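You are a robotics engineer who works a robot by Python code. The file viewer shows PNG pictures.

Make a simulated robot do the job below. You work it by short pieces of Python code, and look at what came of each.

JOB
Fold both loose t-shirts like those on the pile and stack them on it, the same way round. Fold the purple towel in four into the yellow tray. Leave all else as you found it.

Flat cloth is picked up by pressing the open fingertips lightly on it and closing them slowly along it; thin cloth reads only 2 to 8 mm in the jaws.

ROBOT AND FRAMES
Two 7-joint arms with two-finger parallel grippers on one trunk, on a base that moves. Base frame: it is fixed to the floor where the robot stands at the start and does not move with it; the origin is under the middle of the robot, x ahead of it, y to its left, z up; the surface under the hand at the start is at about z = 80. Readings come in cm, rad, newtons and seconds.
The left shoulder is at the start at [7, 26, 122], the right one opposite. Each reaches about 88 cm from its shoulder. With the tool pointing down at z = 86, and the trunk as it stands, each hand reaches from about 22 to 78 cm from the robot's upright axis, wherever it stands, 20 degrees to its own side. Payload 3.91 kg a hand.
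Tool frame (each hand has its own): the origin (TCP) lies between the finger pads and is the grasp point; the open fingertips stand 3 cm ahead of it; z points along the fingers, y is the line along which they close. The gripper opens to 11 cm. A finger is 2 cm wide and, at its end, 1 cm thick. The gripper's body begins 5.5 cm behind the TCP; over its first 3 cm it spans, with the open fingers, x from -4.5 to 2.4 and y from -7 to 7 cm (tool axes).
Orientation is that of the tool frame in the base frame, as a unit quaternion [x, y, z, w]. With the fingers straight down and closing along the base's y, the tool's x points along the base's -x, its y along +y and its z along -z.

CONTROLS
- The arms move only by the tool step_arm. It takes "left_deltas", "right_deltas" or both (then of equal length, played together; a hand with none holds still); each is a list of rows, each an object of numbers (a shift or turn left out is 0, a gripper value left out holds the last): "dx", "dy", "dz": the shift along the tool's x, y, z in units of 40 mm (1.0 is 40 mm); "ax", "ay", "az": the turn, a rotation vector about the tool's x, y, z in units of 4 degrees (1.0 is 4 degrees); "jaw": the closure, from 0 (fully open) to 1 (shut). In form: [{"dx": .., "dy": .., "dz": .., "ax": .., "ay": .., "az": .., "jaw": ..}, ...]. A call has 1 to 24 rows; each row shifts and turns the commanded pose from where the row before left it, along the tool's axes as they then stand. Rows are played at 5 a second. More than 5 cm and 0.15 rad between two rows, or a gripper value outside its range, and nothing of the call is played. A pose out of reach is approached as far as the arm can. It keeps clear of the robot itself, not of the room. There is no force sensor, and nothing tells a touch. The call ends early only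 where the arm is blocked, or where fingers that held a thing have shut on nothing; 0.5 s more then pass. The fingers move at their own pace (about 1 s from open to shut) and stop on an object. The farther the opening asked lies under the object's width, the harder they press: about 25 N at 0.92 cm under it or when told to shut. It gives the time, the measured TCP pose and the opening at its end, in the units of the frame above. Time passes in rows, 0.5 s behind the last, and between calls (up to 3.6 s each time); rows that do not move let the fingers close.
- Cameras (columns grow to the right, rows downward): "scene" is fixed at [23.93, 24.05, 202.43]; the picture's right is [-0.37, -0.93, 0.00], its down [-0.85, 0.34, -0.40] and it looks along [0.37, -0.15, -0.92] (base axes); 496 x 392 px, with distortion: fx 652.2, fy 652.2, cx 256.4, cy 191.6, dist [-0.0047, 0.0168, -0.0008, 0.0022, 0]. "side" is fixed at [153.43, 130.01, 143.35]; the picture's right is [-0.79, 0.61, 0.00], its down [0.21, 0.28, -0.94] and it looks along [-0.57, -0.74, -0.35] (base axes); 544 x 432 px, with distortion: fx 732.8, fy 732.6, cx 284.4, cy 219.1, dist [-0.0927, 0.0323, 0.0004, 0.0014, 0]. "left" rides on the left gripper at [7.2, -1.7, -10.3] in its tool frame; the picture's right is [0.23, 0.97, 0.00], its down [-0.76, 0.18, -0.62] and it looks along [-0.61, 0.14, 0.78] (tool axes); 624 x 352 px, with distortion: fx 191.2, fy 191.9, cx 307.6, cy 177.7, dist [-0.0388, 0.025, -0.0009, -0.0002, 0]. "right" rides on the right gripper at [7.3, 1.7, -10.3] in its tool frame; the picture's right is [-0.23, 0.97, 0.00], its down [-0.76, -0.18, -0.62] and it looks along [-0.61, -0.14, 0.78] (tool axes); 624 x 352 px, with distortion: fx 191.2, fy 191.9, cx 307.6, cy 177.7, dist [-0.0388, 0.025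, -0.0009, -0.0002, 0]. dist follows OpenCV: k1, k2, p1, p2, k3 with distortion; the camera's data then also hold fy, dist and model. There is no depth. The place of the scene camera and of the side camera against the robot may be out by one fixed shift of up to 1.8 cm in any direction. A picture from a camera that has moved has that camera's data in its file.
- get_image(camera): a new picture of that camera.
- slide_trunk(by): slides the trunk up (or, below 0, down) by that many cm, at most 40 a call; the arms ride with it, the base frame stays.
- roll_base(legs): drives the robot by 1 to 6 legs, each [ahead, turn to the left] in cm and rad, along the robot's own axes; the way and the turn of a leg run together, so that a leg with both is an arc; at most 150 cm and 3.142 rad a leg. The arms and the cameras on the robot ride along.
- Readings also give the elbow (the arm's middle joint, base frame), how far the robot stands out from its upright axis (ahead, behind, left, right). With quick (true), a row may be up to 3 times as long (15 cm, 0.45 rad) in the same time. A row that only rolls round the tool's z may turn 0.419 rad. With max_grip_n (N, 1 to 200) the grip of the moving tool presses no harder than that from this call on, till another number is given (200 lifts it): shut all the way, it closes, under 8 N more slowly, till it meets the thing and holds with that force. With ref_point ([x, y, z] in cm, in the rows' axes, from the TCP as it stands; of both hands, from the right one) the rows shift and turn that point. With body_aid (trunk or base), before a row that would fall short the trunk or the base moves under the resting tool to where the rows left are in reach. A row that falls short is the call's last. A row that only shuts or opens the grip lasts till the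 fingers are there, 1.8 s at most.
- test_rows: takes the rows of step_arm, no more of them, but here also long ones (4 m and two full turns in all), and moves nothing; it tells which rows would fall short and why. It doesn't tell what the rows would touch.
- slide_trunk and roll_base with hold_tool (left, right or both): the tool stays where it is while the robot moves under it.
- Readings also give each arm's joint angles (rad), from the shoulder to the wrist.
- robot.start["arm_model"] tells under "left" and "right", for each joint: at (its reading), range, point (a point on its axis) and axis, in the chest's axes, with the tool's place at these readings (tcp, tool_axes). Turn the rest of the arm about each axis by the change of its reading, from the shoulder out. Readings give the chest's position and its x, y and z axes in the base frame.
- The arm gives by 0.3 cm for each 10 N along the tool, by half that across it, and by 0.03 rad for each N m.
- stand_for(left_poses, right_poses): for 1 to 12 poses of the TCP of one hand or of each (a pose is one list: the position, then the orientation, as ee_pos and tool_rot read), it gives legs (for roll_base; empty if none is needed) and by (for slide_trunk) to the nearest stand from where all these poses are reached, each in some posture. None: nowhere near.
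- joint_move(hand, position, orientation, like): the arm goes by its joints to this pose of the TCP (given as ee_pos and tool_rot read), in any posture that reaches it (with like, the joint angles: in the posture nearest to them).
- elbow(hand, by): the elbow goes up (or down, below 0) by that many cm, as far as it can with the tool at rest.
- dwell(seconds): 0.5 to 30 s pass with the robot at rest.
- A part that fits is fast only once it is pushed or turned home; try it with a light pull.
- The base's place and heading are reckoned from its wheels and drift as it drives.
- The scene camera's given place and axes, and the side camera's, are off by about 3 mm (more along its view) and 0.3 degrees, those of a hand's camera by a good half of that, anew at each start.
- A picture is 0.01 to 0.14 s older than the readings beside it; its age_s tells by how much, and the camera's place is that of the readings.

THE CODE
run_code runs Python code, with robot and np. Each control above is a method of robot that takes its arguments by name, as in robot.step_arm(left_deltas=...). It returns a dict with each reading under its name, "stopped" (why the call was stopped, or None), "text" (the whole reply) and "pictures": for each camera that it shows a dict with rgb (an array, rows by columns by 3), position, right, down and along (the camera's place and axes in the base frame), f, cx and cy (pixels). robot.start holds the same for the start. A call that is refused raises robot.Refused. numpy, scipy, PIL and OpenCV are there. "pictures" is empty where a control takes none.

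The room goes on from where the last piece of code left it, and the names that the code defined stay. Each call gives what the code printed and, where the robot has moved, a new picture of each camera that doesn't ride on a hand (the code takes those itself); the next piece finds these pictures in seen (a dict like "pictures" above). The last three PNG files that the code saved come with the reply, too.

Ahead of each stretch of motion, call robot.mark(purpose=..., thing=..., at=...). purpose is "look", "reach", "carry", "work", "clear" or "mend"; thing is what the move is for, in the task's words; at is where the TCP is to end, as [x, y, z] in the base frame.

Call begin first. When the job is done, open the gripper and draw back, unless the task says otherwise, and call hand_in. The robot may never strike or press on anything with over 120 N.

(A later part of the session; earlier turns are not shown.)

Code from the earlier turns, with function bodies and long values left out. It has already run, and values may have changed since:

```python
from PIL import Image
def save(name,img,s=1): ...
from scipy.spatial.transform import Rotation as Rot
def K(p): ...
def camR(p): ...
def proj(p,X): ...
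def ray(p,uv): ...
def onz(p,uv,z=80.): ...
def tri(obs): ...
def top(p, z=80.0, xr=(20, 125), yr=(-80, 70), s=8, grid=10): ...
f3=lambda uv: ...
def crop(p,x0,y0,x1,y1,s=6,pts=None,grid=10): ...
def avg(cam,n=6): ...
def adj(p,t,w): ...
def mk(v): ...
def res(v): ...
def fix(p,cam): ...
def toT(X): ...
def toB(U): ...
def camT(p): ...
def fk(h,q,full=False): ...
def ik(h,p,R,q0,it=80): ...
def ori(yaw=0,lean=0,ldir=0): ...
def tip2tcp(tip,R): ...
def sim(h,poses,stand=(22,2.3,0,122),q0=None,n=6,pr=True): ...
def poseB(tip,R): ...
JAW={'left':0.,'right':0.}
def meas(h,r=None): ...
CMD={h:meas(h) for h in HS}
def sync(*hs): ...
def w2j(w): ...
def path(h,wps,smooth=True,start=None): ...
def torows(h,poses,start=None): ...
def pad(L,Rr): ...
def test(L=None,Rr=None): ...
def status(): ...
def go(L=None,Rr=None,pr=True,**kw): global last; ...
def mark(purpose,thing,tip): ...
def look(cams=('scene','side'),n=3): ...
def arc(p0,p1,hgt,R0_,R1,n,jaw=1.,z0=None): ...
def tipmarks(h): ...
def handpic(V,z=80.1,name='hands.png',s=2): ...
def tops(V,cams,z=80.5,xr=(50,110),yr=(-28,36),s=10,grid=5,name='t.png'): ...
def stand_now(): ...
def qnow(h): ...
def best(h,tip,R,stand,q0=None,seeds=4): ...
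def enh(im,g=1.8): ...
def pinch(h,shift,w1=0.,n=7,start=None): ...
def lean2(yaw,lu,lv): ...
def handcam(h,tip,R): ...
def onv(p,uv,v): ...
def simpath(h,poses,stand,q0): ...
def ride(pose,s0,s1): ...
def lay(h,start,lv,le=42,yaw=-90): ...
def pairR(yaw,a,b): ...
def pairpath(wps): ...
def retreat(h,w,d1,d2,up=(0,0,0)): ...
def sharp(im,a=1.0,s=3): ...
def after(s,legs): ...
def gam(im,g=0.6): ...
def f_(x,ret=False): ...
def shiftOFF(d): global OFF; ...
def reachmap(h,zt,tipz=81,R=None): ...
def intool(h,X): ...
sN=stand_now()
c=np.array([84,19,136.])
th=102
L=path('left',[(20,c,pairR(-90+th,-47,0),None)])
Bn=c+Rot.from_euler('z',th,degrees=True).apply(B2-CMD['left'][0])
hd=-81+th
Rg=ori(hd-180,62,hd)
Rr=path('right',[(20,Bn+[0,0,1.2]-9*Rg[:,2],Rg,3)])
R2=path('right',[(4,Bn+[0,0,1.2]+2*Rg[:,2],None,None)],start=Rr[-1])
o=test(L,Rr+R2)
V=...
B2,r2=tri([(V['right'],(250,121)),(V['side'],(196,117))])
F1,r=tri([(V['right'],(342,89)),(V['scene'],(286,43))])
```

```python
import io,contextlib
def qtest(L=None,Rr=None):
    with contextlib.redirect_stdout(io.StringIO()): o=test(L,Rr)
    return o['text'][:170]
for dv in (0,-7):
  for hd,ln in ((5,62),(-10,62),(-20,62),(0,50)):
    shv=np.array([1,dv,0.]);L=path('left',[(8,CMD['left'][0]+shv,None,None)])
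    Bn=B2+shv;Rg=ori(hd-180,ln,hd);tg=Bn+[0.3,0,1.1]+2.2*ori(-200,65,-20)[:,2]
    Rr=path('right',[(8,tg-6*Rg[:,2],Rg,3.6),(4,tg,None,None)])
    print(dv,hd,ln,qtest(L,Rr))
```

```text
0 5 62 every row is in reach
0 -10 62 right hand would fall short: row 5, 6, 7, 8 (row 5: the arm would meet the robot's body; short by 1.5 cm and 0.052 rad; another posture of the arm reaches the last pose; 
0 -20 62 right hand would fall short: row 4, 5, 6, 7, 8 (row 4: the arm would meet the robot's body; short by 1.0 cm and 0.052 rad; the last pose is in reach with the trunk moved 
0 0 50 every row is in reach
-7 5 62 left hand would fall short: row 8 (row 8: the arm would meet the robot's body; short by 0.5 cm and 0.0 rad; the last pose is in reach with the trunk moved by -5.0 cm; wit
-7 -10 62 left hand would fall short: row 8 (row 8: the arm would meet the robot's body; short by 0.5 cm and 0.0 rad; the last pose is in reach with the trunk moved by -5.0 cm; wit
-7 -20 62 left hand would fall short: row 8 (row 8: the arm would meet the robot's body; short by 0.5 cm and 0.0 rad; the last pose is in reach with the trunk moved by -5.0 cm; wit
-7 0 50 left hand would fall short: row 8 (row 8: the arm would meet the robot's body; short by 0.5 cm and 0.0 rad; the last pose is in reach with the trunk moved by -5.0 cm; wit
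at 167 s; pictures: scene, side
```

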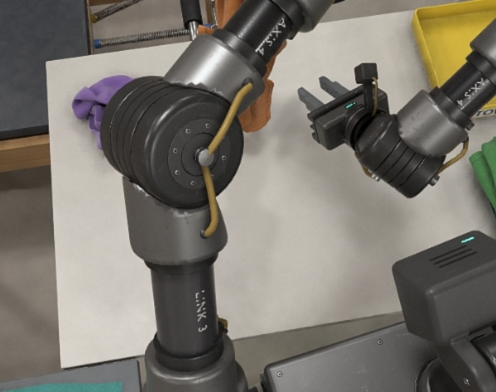

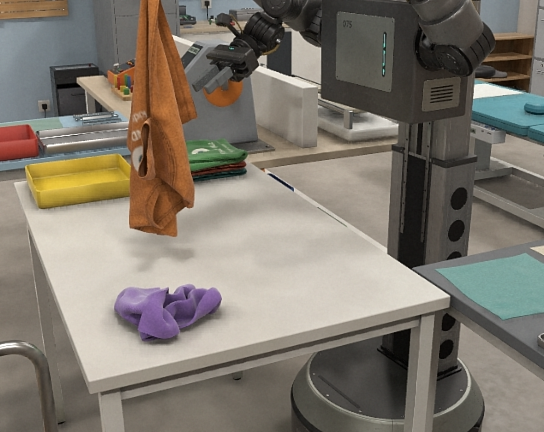

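```python
tg=np.array([79.3,18.1,109.3])
for hd,ln in ((-6,60),(-3,60),(0,60),(3,60),(5,62)):
    Rg=ori(hd-180,ln,hd)
    Rr=path('right',[(7,tg-5.5*Rg[:,2]+[0,0.4,0],Rg,3.8),(5,tg,None,None)])
    t=qtest(None,Rr);print(hd,ln,t)
    if 'every row' in t:break
if 'every row' in t:
    mark('reach','orange t-shirt',tg)
    go(None,Rr)
    V=look(('right','side'),n=2)
    save('a.png',np.hstack([sharp(gam(crop(V['right'],240,70,380,200,6),0.7),0.8,6),sharp(gam(crop(V['side'],155,75,220,140,12),0.75),0.8,8)]))
```

```text
-6 60 right hand would fall short: row 5, 6, 7 (row 5: the arm would meet the robot's body; short by 1.7 cm and 0.07 rad; another posture of the arm reaches the last pose; with
-3 60 right hand would fall short: row 6, 7 (row 6: the arm would meet the robot's body; short by 1.3 cm and 0.052 rad; another posture of the arm reaches the last pose; with b
0 60 right hand would fall short: row 7 (row 7: the arm would meet the robot's body; short by 0.7 cm and 0.052 rad; another posture of the arm reaches the last pose; with body
3 60 every row is in reach
left tip [ 84.07  19.11 135.97] cmd [ 84.  19. 136.] rot err 0.2 w 0.28 q [ 2.47 -0.07 -1.98  1.13 -1.28  0.22  2.84] elbow [ 46.91  30.2  150.9 ]
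right tip [ 79.5   18.18 109.21] cmd [ 79.3  18.1 109.3] rot err 0.2 w 3.86 q [ 2.14 -0.32 -2.13  1.69 -1.29 -0.46  0.55] elbow [ 57.07  -0.96 139.8 ]
at 171 s; pictures: scene, side, a.png
```

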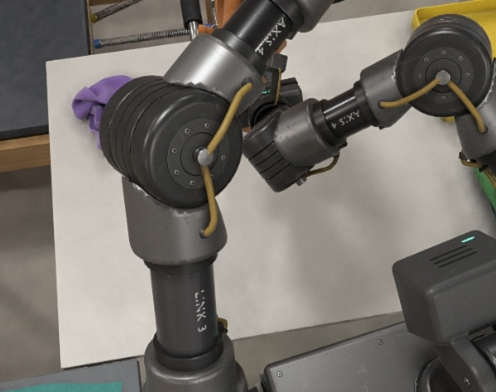

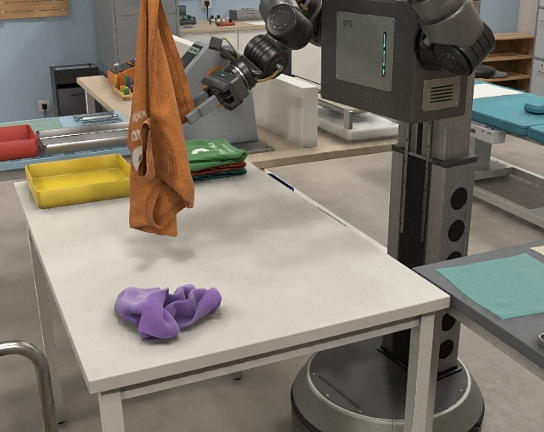

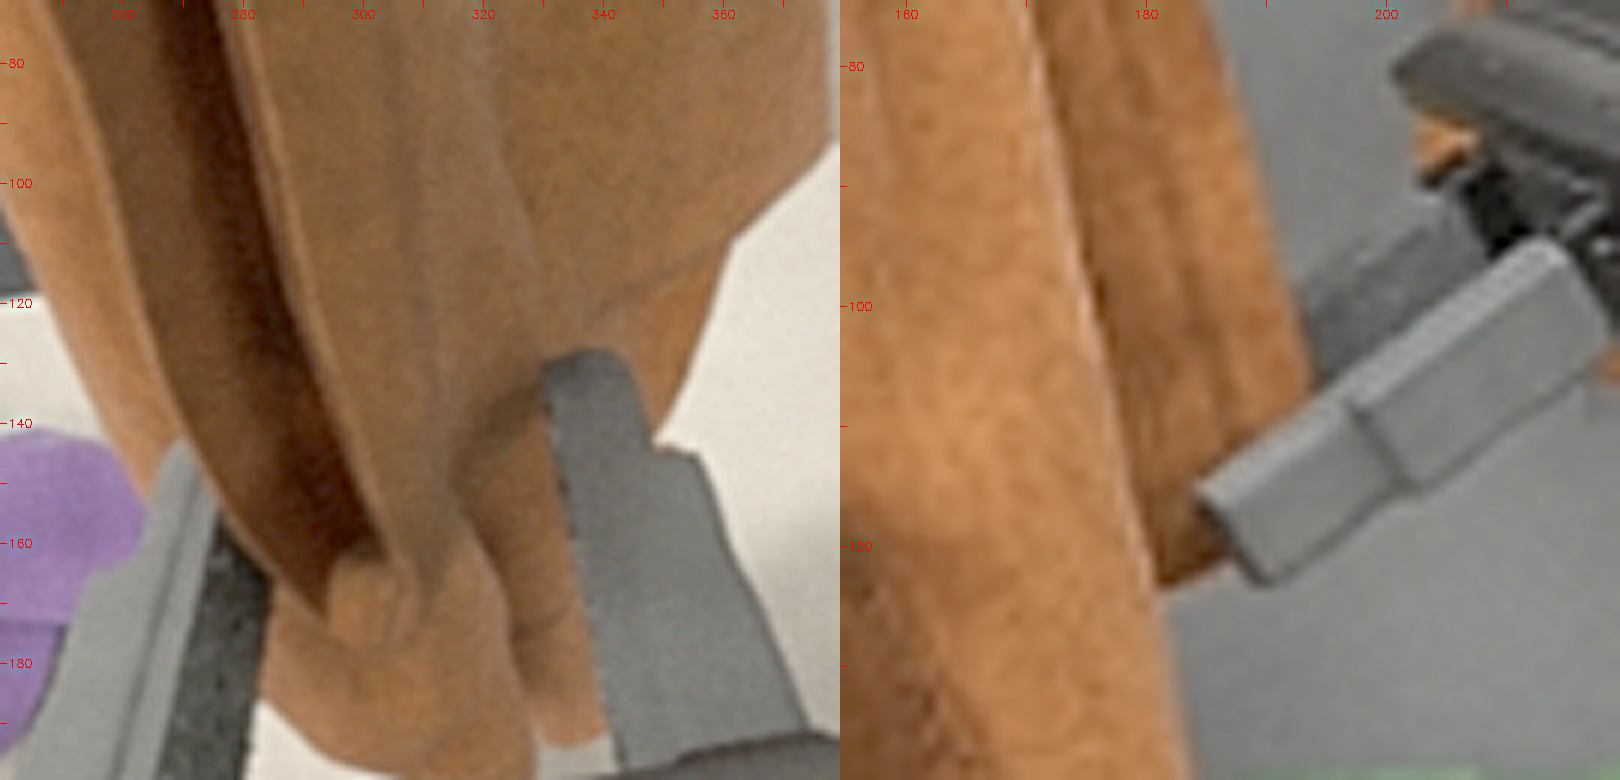

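```python
Rr=path('right',[(4,None,None,0),(1,None,None,None)])
mark('reach','orange t-shirt',Rr[-1][0])
go(None,Rr)
for cu,lu,z in ((62,15,132),(60,25,132),(66,25,132)):
    L=path('left',[(10,(76,24,134),pairR(-40,-38,12),None),(11,(cu,23,z),lean2(-90,lu,-12),None)])
    Rr=path('right',[(10,(70,3,116),ori(-135,50,15),None),(11,(cu,-7,z),lean2(-90,lu,12),None)])
    print(np.round([np.linalg.norm(a[0]-b[0]) for a,b in zip(L,Rr)],0),qtest(L,Rr))
```

```text
left tip [ 84.07  19.09 135.97] cmd [ 84.  19. 136.] rot err 0.2 w 0.28 q [ 2.47 -0.07 -1.98  1.13 -1.28  0.22  2.84] elbow [ 46.91  30.2  150.9 ]
right tip [ 79.43  18.15 109.17] cmd [ 79.3  18.1 109.3] rot err 0.1 w 0.28 q [ 2.14 -0.32 -2.13  1.69 -1.3  -0.46  0.55] elbow [ 57.07  -0.96 139.8 ]
[27. 27. 26. 26. 26. 27. 27. 28. 28. 28. 28. 28. 28. 28. 28. 28. 29. 29. 30. 30. 30.] every row is in reach
[27. 27. 26. 26. 26. 27. 27. 28. 28. 28. 28. 28. 28. 28. 28. 28. 29. 29. 30. 30. 30.] every row is in reach
[27. 27. 26. 26. 27. 27. 27. 28. 28. 28. 28. 28. 28. 28. 28. 28. 29. 29. 30. 30. 30.] every row is in reach
at 178 s; pictures: scene, side
```

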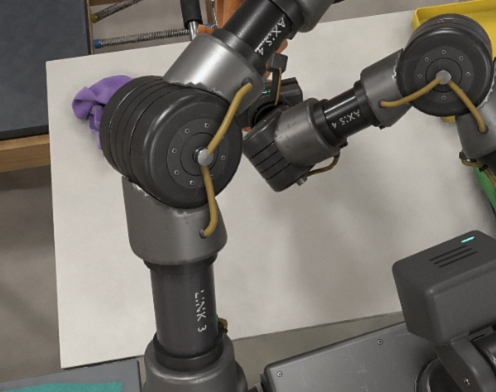

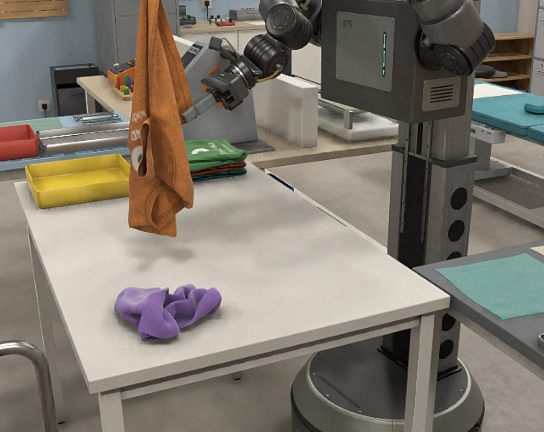

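```python
L=path('left',[(10,(75,24,134.5),pairR(-40,-38,10),None),(12,(55,22.5,131),lean2(-90,5,-8),None)])
Rr=path('right',[(10,(69,3,117),ori(-135,45,15),None),(12,(55,-6.5,131),lean2(-90,5,8),None)])
t=qtest(L,Rr);print(t,np.round([np.linalg.norm(a[0]-b[0]) for a,b in zip(L,Rr)],0))
if 'every row' in t:
    mark('work','orange t-shirt',L[-1][0])
    go(L,Rr)
    last=robot.dwell(seconds=1)
    V=look(('left','right','side','scene'),n=2)
    save('hands.png',np.vstack([V['left']['rgb'],V['right']['rgb']]),2)
    save('b.png',sharp(gam(crop(V['side'],170,0,390,280,4),0.75),0.6,5))
```

```text
every row is in reach [27. 27. 26. 26. 26. 26. 27. 27. 28. 28. 28. 28. 28. 28. 28. 28. 28. 28. 29. 29. 29. 29.]
left tip [ 55.07  22.53 131.  ] cmd [ 55.   22.5 131. ] rot err 0.2 w 0.28 q [ 2.72  0.38 -1.88  1.87 -1.15  1.    1.51] elbow [ 36.01  45.76 155.  ]
right tip [ 55.12  -6.44 130.92] cmd [ 55.   -6.5 131. ] rot err 0.2 w 0.28 q [ 2.8   0.55 -1.84  2.05 -1.24  1.   -1.41] elbow [ 42.8 -34.6 153.9]
at 186 s; pictures: scene, side, hands.png, b.png
```

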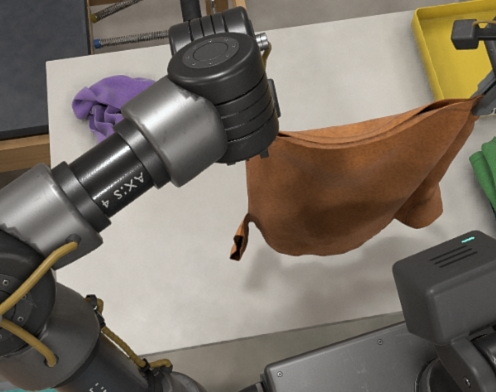

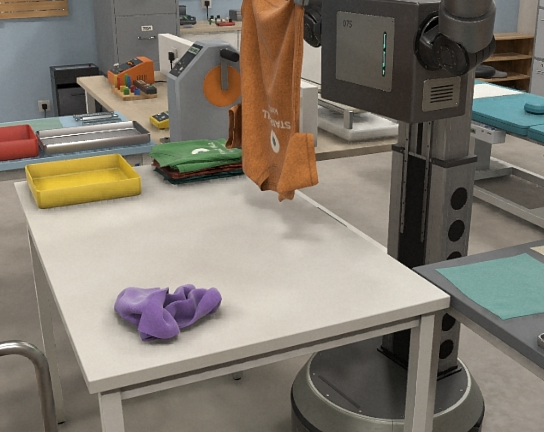

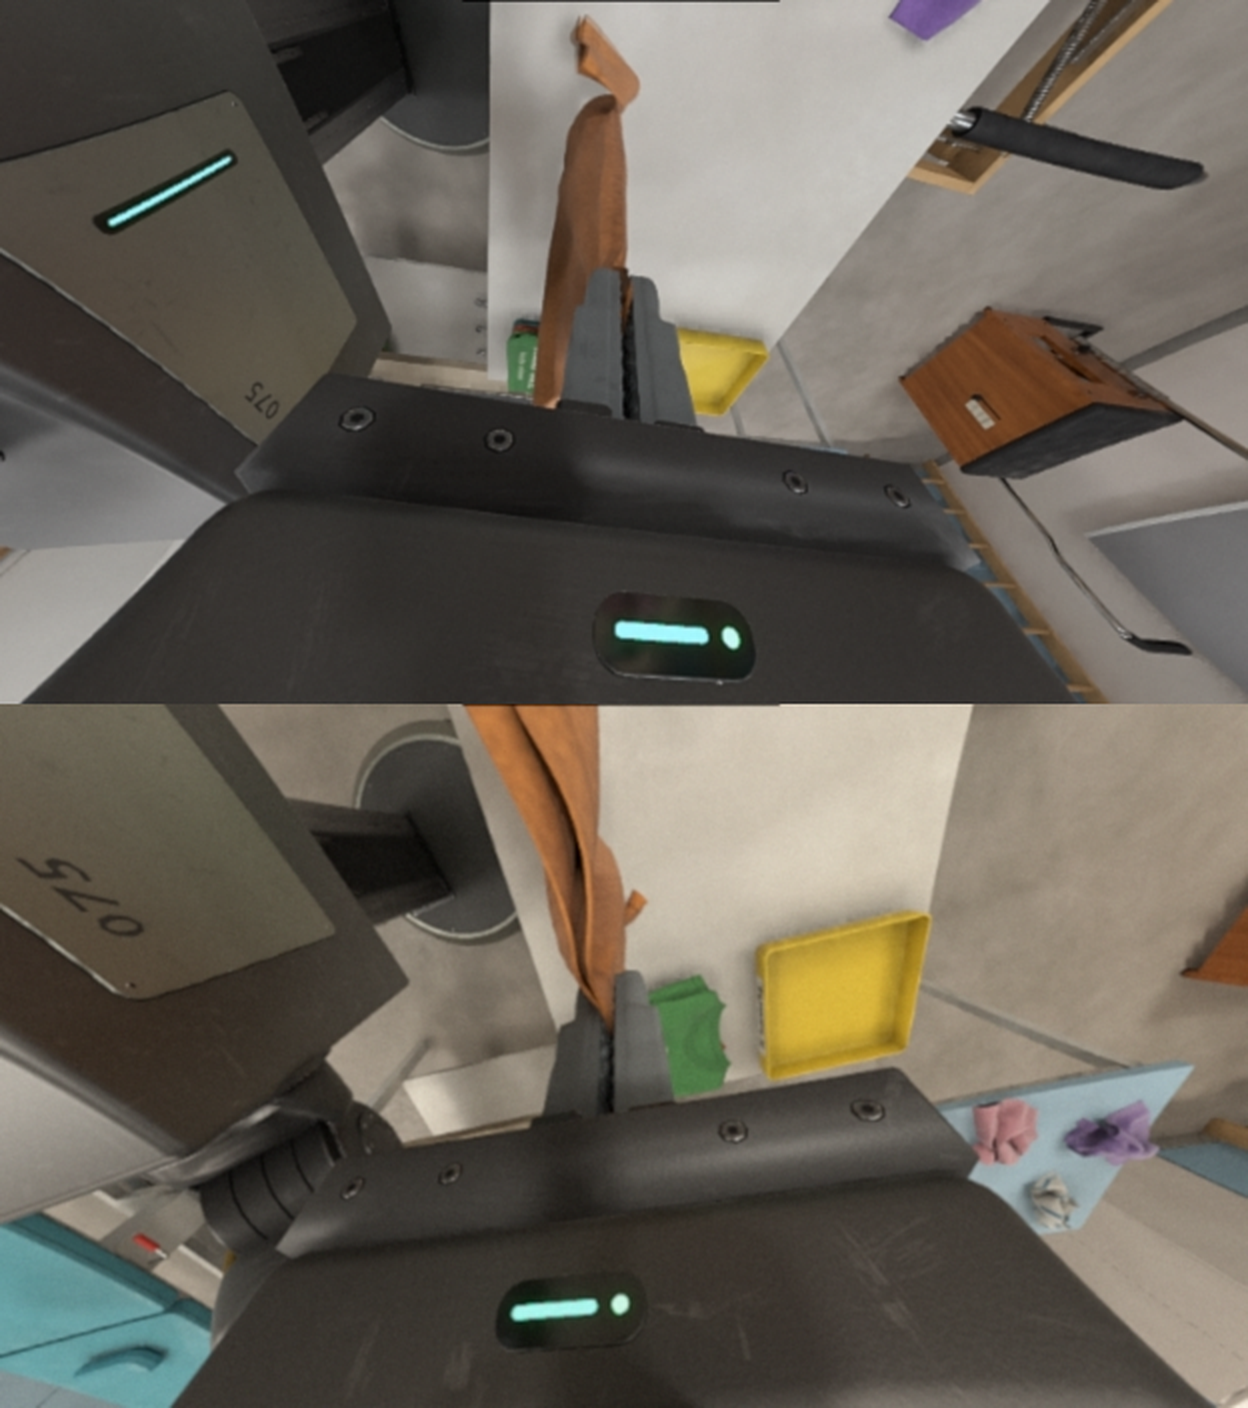

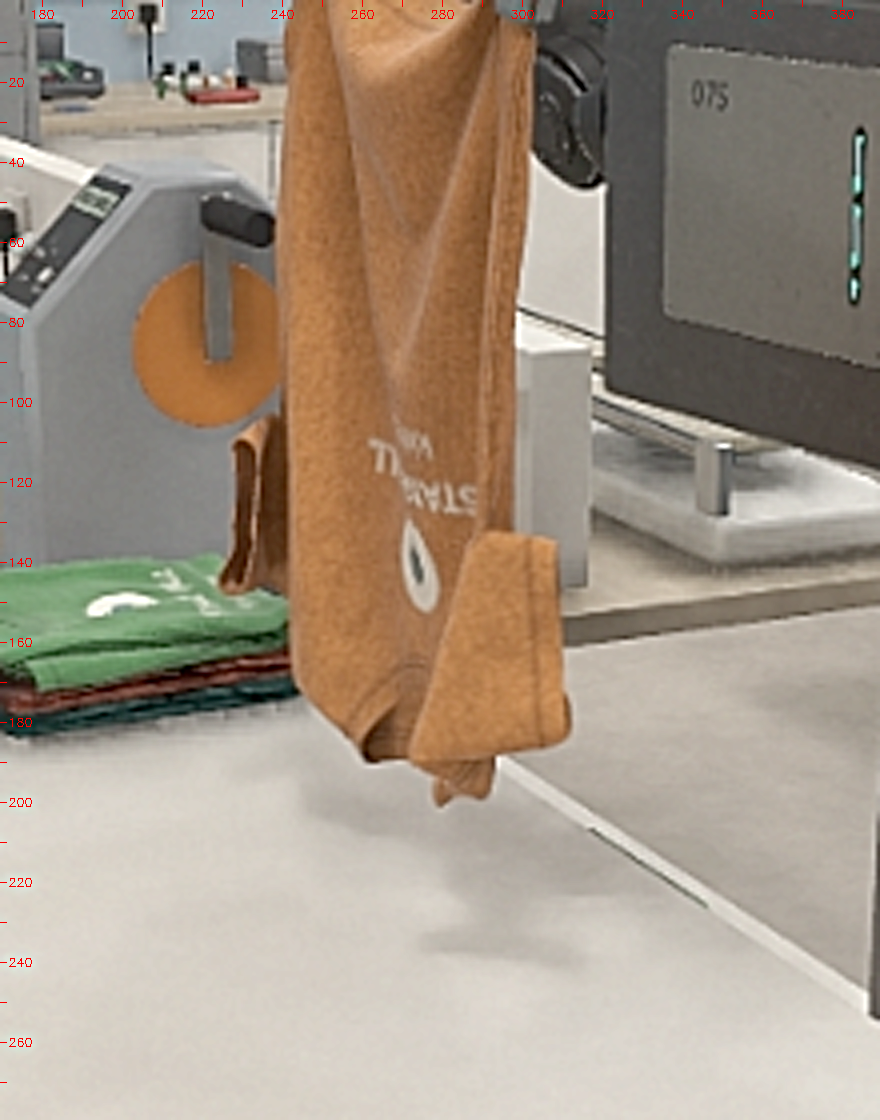

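```python
status()
print(stand_now())
V=look(['scene','side','left','right'],3)
import inspect
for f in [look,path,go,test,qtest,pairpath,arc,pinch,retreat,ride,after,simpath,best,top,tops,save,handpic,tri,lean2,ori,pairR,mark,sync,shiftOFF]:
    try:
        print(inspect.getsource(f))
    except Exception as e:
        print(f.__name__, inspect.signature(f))
```

```text
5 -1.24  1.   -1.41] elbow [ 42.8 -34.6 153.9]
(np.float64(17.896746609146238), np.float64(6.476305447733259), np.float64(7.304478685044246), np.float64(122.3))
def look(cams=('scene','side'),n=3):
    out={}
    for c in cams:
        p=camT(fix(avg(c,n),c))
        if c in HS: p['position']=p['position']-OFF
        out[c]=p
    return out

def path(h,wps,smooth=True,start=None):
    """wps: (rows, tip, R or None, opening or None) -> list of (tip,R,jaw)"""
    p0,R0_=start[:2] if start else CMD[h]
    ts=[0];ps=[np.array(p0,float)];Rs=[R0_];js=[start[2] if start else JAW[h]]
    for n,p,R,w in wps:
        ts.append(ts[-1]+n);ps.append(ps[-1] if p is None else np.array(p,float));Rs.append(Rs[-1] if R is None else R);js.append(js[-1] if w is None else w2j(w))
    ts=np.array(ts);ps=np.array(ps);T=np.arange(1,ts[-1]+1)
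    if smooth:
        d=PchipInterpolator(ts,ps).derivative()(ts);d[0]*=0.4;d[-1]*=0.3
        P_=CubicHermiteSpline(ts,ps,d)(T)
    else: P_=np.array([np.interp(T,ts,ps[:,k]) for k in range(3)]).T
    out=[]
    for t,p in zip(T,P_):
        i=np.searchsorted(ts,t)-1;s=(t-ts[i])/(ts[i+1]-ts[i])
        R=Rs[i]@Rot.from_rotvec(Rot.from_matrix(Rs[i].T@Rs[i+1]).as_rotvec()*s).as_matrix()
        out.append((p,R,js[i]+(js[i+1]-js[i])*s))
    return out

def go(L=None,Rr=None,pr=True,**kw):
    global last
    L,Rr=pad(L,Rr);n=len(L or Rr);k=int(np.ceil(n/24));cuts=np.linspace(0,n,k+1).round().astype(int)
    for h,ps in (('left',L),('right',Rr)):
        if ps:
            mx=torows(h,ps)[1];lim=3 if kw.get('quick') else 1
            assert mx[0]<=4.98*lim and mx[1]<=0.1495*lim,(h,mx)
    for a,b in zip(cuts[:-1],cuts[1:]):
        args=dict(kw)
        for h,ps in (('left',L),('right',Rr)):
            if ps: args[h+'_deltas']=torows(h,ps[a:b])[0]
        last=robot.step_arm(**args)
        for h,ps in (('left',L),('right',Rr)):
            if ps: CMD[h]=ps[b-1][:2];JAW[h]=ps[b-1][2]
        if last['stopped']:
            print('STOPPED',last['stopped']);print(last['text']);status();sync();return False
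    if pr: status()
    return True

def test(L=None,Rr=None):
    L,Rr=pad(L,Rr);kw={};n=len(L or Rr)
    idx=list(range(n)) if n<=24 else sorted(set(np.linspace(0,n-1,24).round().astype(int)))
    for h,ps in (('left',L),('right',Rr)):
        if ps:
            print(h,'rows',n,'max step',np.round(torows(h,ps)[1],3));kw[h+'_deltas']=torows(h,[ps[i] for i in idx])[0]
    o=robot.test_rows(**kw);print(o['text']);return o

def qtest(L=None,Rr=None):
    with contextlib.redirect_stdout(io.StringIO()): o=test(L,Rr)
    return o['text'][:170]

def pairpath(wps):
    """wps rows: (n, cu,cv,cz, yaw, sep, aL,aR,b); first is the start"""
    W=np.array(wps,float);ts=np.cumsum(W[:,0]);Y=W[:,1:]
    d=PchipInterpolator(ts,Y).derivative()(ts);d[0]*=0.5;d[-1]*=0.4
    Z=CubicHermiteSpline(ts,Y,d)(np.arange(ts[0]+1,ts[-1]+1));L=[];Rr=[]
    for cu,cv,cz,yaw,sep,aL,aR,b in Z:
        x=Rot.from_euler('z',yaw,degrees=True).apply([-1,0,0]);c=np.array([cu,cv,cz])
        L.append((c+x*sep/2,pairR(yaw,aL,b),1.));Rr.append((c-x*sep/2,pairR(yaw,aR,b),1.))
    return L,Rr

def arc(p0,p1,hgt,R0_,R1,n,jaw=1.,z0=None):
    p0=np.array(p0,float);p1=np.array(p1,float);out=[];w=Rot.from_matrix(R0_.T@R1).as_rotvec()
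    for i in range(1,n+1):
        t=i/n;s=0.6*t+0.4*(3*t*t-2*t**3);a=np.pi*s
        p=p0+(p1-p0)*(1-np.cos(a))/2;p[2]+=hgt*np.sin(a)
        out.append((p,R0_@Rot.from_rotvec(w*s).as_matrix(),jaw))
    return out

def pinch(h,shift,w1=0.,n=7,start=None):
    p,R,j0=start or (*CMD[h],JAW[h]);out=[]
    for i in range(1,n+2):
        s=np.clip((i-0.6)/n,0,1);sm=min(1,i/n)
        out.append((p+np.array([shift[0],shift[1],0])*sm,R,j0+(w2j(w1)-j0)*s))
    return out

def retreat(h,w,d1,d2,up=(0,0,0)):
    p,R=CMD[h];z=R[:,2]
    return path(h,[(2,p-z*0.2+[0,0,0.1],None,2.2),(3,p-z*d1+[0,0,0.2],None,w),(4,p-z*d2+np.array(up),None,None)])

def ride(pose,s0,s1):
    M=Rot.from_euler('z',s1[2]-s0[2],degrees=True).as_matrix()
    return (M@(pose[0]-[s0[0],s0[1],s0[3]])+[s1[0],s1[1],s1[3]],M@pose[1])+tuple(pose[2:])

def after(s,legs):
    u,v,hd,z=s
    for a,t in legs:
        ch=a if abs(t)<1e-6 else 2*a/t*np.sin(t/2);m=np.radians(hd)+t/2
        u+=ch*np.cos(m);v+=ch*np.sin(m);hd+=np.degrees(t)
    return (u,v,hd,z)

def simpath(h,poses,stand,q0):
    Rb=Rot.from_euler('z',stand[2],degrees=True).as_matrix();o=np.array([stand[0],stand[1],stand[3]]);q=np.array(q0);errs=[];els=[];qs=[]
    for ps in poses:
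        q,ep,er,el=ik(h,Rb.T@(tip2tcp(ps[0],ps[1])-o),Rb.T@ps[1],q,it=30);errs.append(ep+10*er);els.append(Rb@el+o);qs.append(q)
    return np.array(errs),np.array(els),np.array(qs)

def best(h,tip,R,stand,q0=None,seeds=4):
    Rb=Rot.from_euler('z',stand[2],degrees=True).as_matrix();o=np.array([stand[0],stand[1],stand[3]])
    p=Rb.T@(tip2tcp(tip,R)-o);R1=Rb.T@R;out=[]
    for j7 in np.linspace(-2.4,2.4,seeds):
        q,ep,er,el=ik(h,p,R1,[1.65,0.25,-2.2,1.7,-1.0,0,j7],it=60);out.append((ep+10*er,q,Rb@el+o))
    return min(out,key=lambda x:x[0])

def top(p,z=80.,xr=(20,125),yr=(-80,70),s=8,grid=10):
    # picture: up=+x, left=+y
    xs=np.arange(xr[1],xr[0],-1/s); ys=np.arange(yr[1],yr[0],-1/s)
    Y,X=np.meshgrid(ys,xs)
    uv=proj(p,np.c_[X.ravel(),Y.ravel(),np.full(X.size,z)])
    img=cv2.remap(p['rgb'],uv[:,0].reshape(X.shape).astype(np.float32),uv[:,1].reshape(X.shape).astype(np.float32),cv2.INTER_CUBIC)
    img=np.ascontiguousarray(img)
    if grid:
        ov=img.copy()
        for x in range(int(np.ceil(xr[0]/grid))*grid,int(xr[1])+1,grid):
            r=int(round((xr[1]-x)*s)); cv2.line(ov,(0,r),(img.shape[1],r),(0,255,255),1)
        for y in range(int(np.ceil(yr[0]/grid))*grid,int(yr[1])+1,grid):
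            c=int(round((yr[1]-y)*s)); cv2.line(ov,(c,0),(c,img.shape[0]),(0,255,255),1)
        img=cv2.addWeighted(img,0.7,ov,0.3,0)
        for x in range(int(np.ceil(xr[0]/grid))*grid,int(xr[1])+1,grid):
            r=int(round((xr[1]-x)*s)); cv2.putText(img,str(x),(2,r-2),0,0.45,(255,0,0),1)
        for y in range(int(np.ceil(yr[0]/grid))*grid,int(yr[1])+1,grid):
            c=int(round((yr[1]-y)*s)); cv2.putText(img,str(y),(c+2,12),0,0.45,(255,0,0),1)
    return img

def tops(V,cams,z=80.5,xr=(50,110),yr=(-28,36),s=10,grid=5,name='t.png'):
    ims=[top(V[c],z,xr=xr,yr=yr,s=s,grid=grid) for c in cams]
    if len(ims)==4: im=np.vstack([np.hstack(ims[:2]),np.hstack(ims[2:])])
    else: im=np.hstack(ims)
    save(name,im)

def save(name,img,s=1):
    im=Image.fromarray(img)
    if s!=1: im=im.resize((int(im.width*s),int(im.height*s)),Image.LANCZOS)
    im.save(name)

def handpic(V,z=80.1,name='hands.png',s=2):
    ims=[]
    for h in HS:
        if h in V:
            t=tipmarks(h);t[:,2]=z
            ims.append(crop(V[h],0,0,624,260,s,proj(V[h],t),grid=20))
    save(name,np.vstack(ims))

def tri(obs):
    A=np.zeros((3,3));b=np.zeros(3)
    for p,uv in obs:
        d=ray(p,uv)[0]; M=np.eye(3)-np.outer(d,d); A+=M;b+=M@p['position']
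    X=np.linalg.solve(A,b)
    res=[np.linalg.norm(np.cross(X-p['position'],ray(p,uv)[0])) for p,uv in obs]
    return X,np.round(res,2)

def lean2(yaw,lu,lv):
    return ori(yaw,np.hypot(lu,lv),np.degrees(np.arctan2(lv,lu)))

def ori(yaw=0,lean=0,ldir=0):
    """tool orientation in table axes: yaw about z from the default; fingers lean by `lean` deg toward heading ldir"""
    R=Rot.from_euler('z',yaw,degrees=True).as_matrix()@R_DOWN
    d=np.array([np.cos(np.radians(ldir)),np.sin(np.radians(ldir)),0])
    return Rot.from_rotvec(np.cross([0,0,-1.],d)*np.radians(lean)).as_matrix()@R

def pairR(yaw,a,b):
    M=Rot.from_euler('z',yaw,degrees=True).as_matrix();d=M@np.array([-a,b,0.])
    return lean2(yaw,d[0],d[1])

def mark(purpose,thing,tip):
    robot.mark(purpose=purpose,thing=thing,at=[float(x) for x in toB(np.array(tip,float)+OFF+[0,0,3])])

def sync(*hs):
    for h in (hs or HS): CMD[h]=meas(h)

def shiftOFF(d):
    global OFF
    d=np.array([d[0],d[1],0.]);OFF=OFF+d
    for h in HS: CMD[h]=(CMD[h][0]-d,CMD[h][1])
at 186 s; pictures: none, as the robot has not moved
```

```python
status()
save('a.png',V['scene']['rgb'],2)
save('b.png',V['side']['rgb'],2)
save('c.png',np.vstack([V['left']['rgb'],V['right']['rgb']]),1.6)
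for c in V: print(c,np.round(V[c]['position'],1))
print(CMD,JAW)
```

```text
left tip [ 55.09  22.54 131.  ] cmd [ 55.   22.5 131. ] rot err 0.3 w 0.28 q [ 2.72  0.38 -1.88  1.87 -1.15  1.    1.51] elbow [ 36.01  45.76 155.  ]
right tip [ 55.15  -6.36 130.93] cmd [ 55.   -6.5 131. ] rot err 0.2 w 0.28 q [ 2.8   0.55 -1.84  2.05 -1.24  1.   -1.41] elbow [ 42.8 -34.6 153.9]
scene [ 18.6  28.  201.5]
side [123.1 158.8 142.4]
left [ 52.2  31.5 142.7]
right [ 55.7  -1.2 145.2]
{'left': (array([ 55. ,  22.5, 131. ]), array([[ 0.01,  1.  ,  0.09],
       [ 0.99,  0.01, -0.14],
       [-0.14,  0.09, -0.99]])), 'right': (array([ 55. ,  -6.5, 131. ]), array([[-0.01,  1.  ,  0.09],
       [ 0.99, -0.01,  0.14],
       [ 0.14,  0.09, -0.99]]))} {'left': np.float64(1.0), 'right': np.float64(1.0)}
at 186 s; pictures: a.png, b.png, c.png
```

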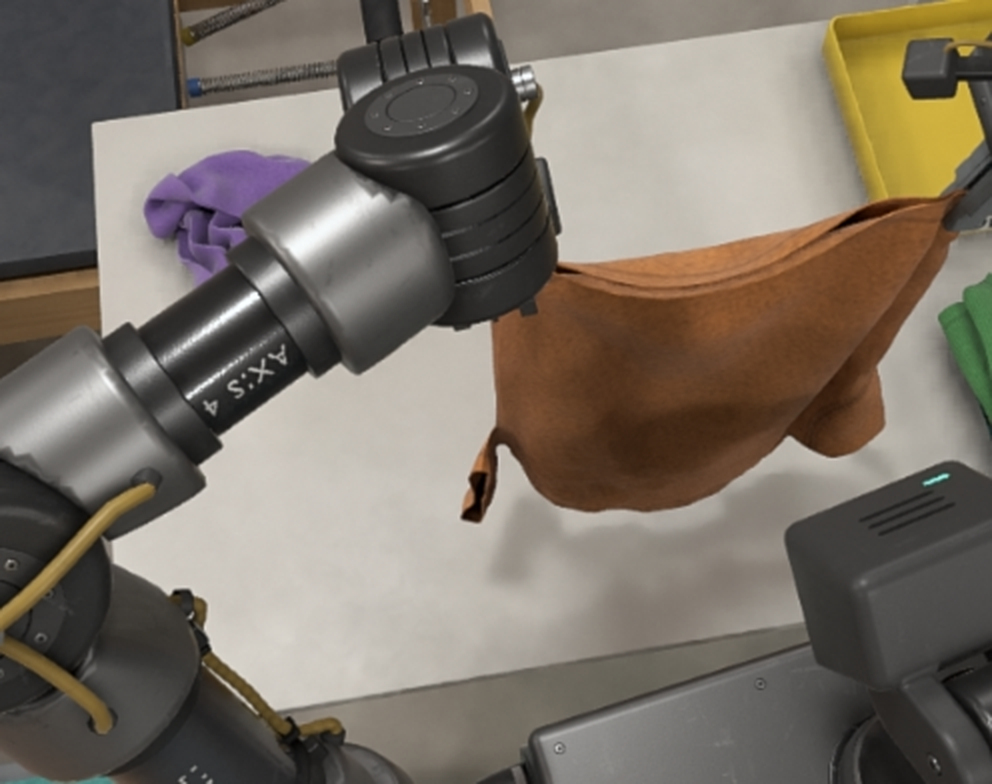

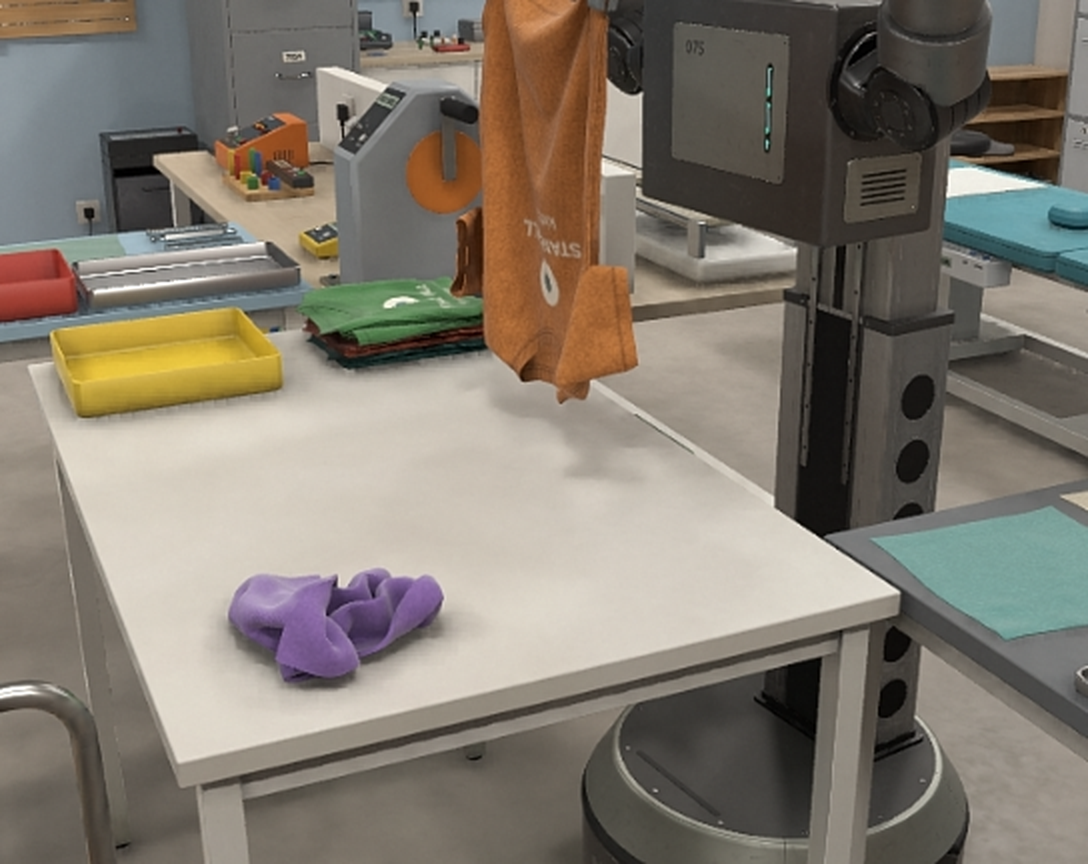

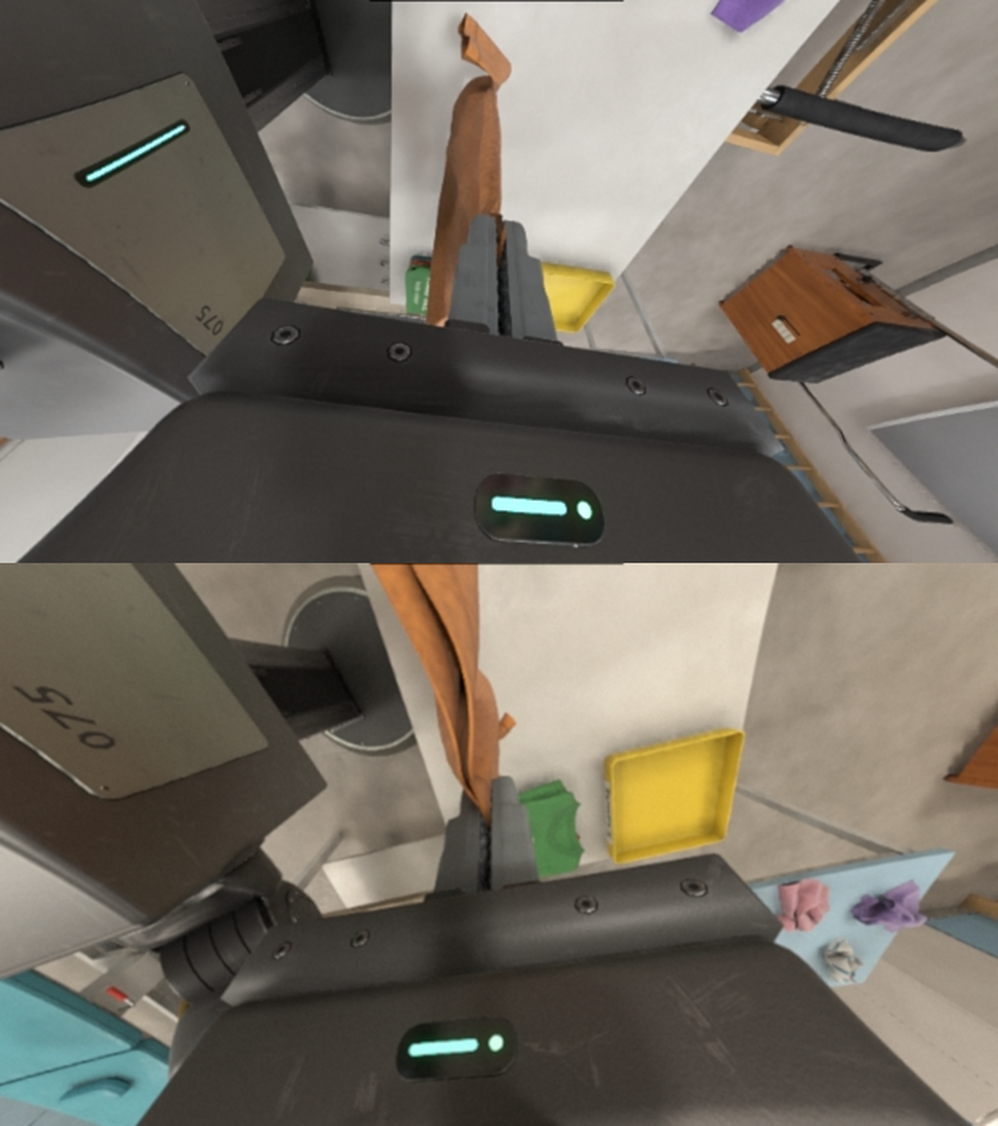

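```python
a=crop(V['scene'],260,80,236,100,5,grid=10) if False else None
im=Image.fromarray(V['scene']['rgb']).crop((260,80,496,180)).resize((236*5,500),Image.LANCZOS);im.save('a.png')
im=Image.fromarray(V['right']['rgb']).crop((200,0,380,180)).resize((900,900),Image.LANCZOS);im.save('b.png')
```

```text
at 186 s; pictures: a.png, b.png
```

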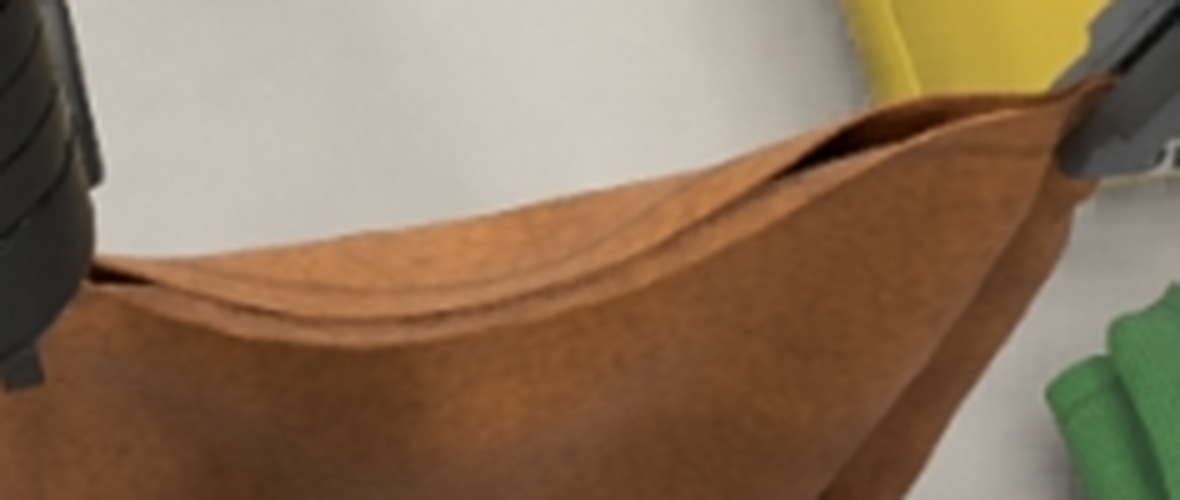

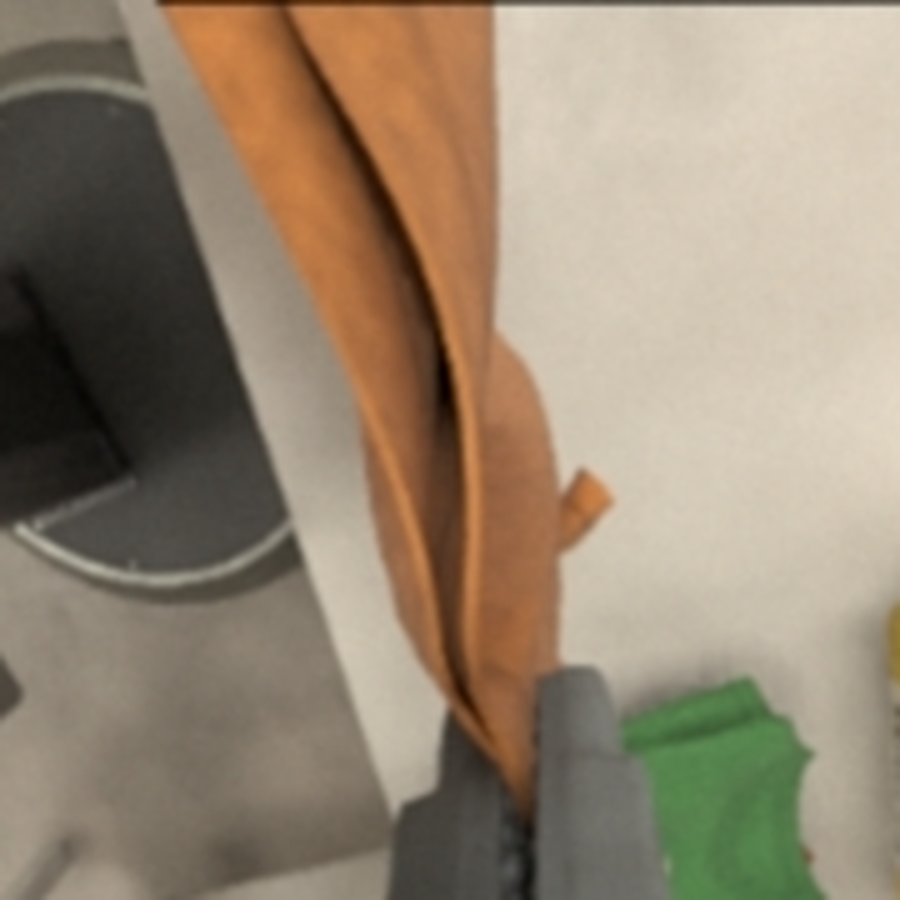

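```python
def curve3(pa,A,pb,B):
    B=np.array(B,float);t=np.linspace(0,len(B)-1,300);Bd=np.c_[np.interp(t,range(len(B)),B[:,0]),np.interp(t,range(len(B)),B[:,1])]
    out=[]
    for a in A:
        r=[tri([(pa,a),(pb,b)]) for b in Bd[::3]];i=int(np.argmin([x[1].sum() for x in r]));out.append((r[i][0],r[i][1].sum()))
    return out
S=lambda P:[(260+x/5-.5,80+y/5-.5) for x,y in P];Rr_=lambda P:[(200+x/5-.5,y/5-.5) for x,y in P]
for nm,A,B in (('back',[(1050,110),(930,135),(800,205),(650,280),(500,325),(360,345),(250,335),(130,295),(90,285)],[(500,760),(440,660),(410,520),(360,400),(290,250),(220,120),(165,10)]),('front',[(1100,80),(920,100),(830,140),(780,175),(680,235),(550,290),(400,315),(250,305),(150,275),(90,260)],[(520,800),(470,700),(470,500),(450,350),(400,220),(340,110),(285,10)])):
    for X,r in curve3(V['right'],Rr_(B),V['scene'],S(A)): print(nm,np.round(X,1),round(r,2))
s0=stand_now()
for h,v,lv in (('left',24,-8),('right',-8,8)):
    for u,z,lu in ((47,130,5),(45,128,0),(55,120,-5),(65,110,-10),(72,103,-10)):
        e,q,el=best(h,np.array([u,v,z]),lean2(-90,lu,lv),s0);print(h,u,z,round(e,2),np.round(el))
    for su in (28,31,33):
        s1=after(s0,[[su-s0[0],0]])
        for lu in (0,-10,-20,-30):
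            e,q,el=best(h,np.array([94,v,81.5]),lean2(-90,lu,lv),s1);print(h,'end',su,lu,round(e,2),np.round(el))
```

```text
back [ 54.9  -5.  133.8] 1.34
back [ 54.5  -4.  134.4] 0.14
back [ 54.5  -2.6 134.1] 0.02
back [ 54.4  -1.3 134.3] 0.0
back [ 54.1   0.1 133.8] 0.04
back [ 53.8   1.2 133.7] 0.02
back [ 53.6   2.2 133.2] 0.04
front [ 55.   -5.6 134.7] 0.6
front [ 54.8  -4.3 135.1] 0.16
front [ 55.2  -2.5 134.4] 0.08
front [ 55.4  -1.1 134.1] 0.02
front [ 55.2   0.1 133.8] 0.0
front [ 54.9   1.  133.9] 0.02
front [ 54.7   1.8 133.5] 0.02
left 47 130 0.0 [ 35.  52. 152.]
left 45 128 0.0 [ 36.  53. 151.]
left 55 120 0.0 [ 43.  49. 149.]
left 65 110 0.0 [ 53.  46. 138.]
left 72 103 0.0 [ 55.  40. 139.]
left end 28 0 0.0 [ 68.  29. 115.]
left end 28 -10 3.9 [ 69.  31. 118.]
left end 28 -20 8.23 [ 68.  28. 114.]
left end 28 -30 10.79 [ 68.  29. 115.]
left end 31 0 0.0 [ 72.  36. 119.]
left end 31 -10 0.94 [ 72.  31. 118.]
left end 31 -20 6.09 [ 72.  32. 119.]
left end 31 -30 9.7 [ 71.  29. 115.]
left end 33 0 0.0 [ 74.  39. 117.]
left end 33 -10 0.0 [ 74.  31. 117.]
left end 33 -20 4.38 [ 74.  32. 119.]
left end 33 -30 8.23 [ 74.  32. 119.]
right 47 130 0.0 [ 40. -38. 152.]
right 45 128 0.0 [ 38. -39. 153.]
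right 55 120 0.0 [ 49. -37. 148.]
right 65 110 0.0 [ 58. -34. 140.]
right 72 103 0.0 [ 59. -28. 142.]
right end 28 0 0.0 [ 75. -24. 121.]
right end 28 -10 0.0 [ 76. -18. 122.]
right end 28 -20 2.64 [ 75. -12. 116.]
right end 28 -30 5.94 [ 75. -11. 114.]
right end 31 0 0.0 [ 78. -23. 126.]
right end 31 -10 0.0 [ 79. -20. 124.]
right end 31 -20 0.0 [ 79. -15. 119.]
right end 31 -30 4.2 [ 79. -17. 121.]
right end 33 0 0.0 [ 80. -23. 127.]
right end 33 -10 0.0 [ 80. -24. 121.]
right end 33 -20 0.0 [ 81. -17. 119.]
right end 33 -30 2.89 [ 80. -13. 117.]
at 186 s; pictures: none, as the robot has not moved
```

```python
A=S([(1050,110),(930,135),(800,205),(650,280),(500,325),(360,345),(250,335),(130,295),(90,285)])
for zs in ([134.4,134.3,133,131.5,131,131,131.3,132.3,133],[134.4,134.3,133,131,129.8,129.5,130,131.5,132.5],[134.4,134.3,133.5,133,132.6,132.5,132.7,133.3,133.5]):
    P=np.array([onz(V['scene'],a,z) for a,z in zip(A,zs)]).reshape(-1,3)
    P=np.vstack([[55,-6.5,134.3],P,[55,22.5,134]])
    print(np.round(P,1).tolist(), np.linalg.norm(np.diff(P,axis=0),axis=1).sum())
# shirt size from side picture
save('a.png',crop(V['side'],210,0,340,220,5))
save('b.png',crop(V['left'],230,0,380,200,5))
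```

```text
[[55.0, -6.5, 134.3], [54.5, -3.9, 134.4], [54.4, -1.0, 134.3], [53.7, 2.1, 133.0], [53.0, 5.6, 131.5], [52.7, 9.4, 131.0], [52.7, 12.8, 131.0], [53.3, 15.5, 131.3], [54.3, 18.3, 132.3], [54.4, 19.3, 133.0], [55.0, 22.5, 134.0]] 30.647932547203553
[[55.0, -6.5, 134.3], [54.5, -3.9, 134.4], [54.4, -1.0, 134.3], [53.7, 2.1, 133.0], [53.3, 5.5, 131.0], [53.3, 9.1, 129.8], [53.5, 12.5, 129.5], [53.9, 15.2, 130.0], [54.8, 18.2, 131.5], [54.7, 19.2, 132.5], [55.0, 22.5, 134.0]] 31.46087430752583
[[55.0, -6.5, 134.3], [54.5, -3.9, 134.4], [54.4, -1.0, 134.3], [53.4, 2.3, 133.5], [52.3, 6.1, 133.0], [51.9, 9.8, 132.6], [52.0, 13.2, 132.5], [52.6, 15.7, 132.7], [53.8, 18.4, 133.3], [54.1, 19.3, 133.5], [55.0, 22.5, 134.0]] 30.13940599024331
at 186 s; pictures: a.png, b.png
```

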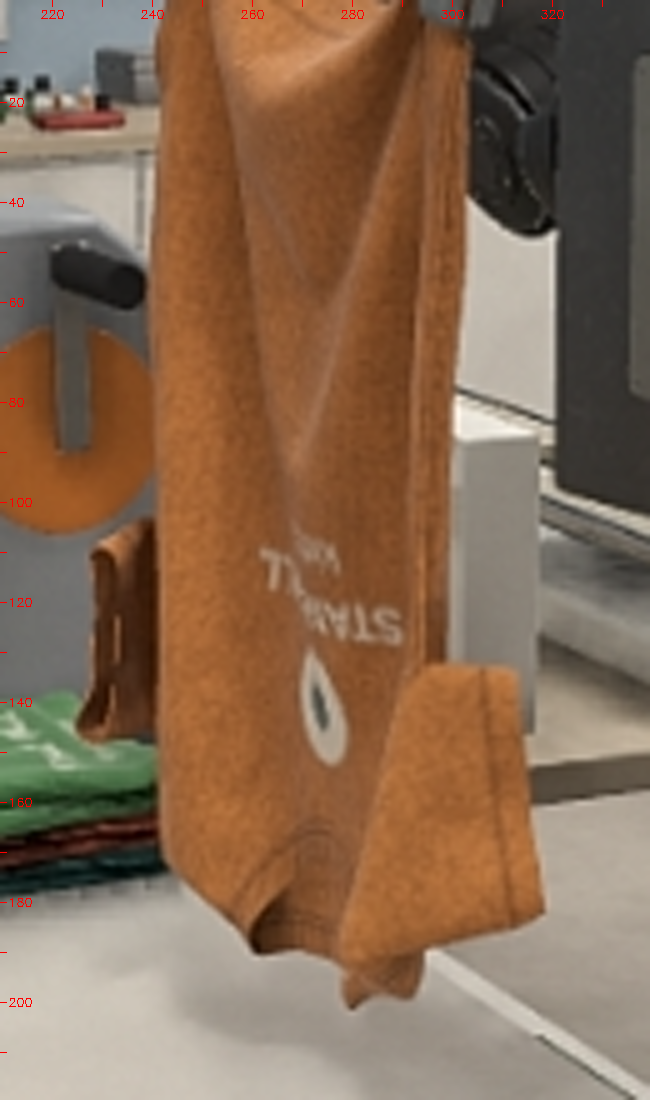

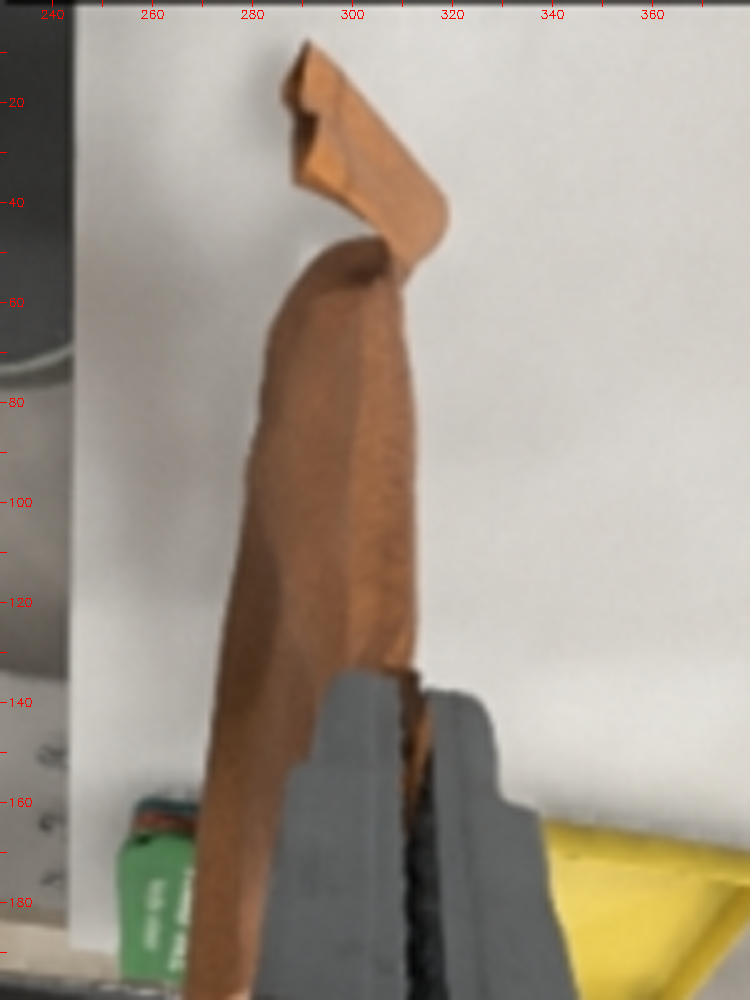

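```python
L=path('left',[(11,[47,23.5,130.3],lean2(-90,2,-5),None)]);Rr=path('right',[(11,[47,-7.5,130.3],lean2(-90,2,5),None)])
t=qtest(L,Rr);print(t)
if 'every row is in reach' in t:
    mark('carry','orange t-shirt',[47,23.5,130.3]);go(L,Rr);robot.dwell(seconds=1.0)
    V=look(['scene','side','left','right'],3)
    save('a.png',V['scene']['rgb'],2);save('b.png',crop(V['side'],210,0,400,230,4))
    save('c.png',np.hstack([crop(V['left'],220,0,400,200,4),crop(V['right'],220,0,400,200,4)]))
```

```text
every row is in reach
left tip [ 47.05  23.57 130.32] cmd [ 47.   23.5 130.3] rot err 0.4 w 0.28 q [ 2.75  0.47 -1.7   2.09 -1.19  1.08  1.71] elbow [ 33.65  48.63 154.6 ]
right tip [ 47.14  -7.42 130.28] cmd [ 47.   -7.5 130.3] rot err 0.1 w 0.28 q [ 2.81  0.61 -1.62  2.22 -1.22  1.15 -1.14] elbow [ 41.79 -36.55 153.3 ]
at 190 s; pictures: scene, side, a.png, b.png, c.png
```

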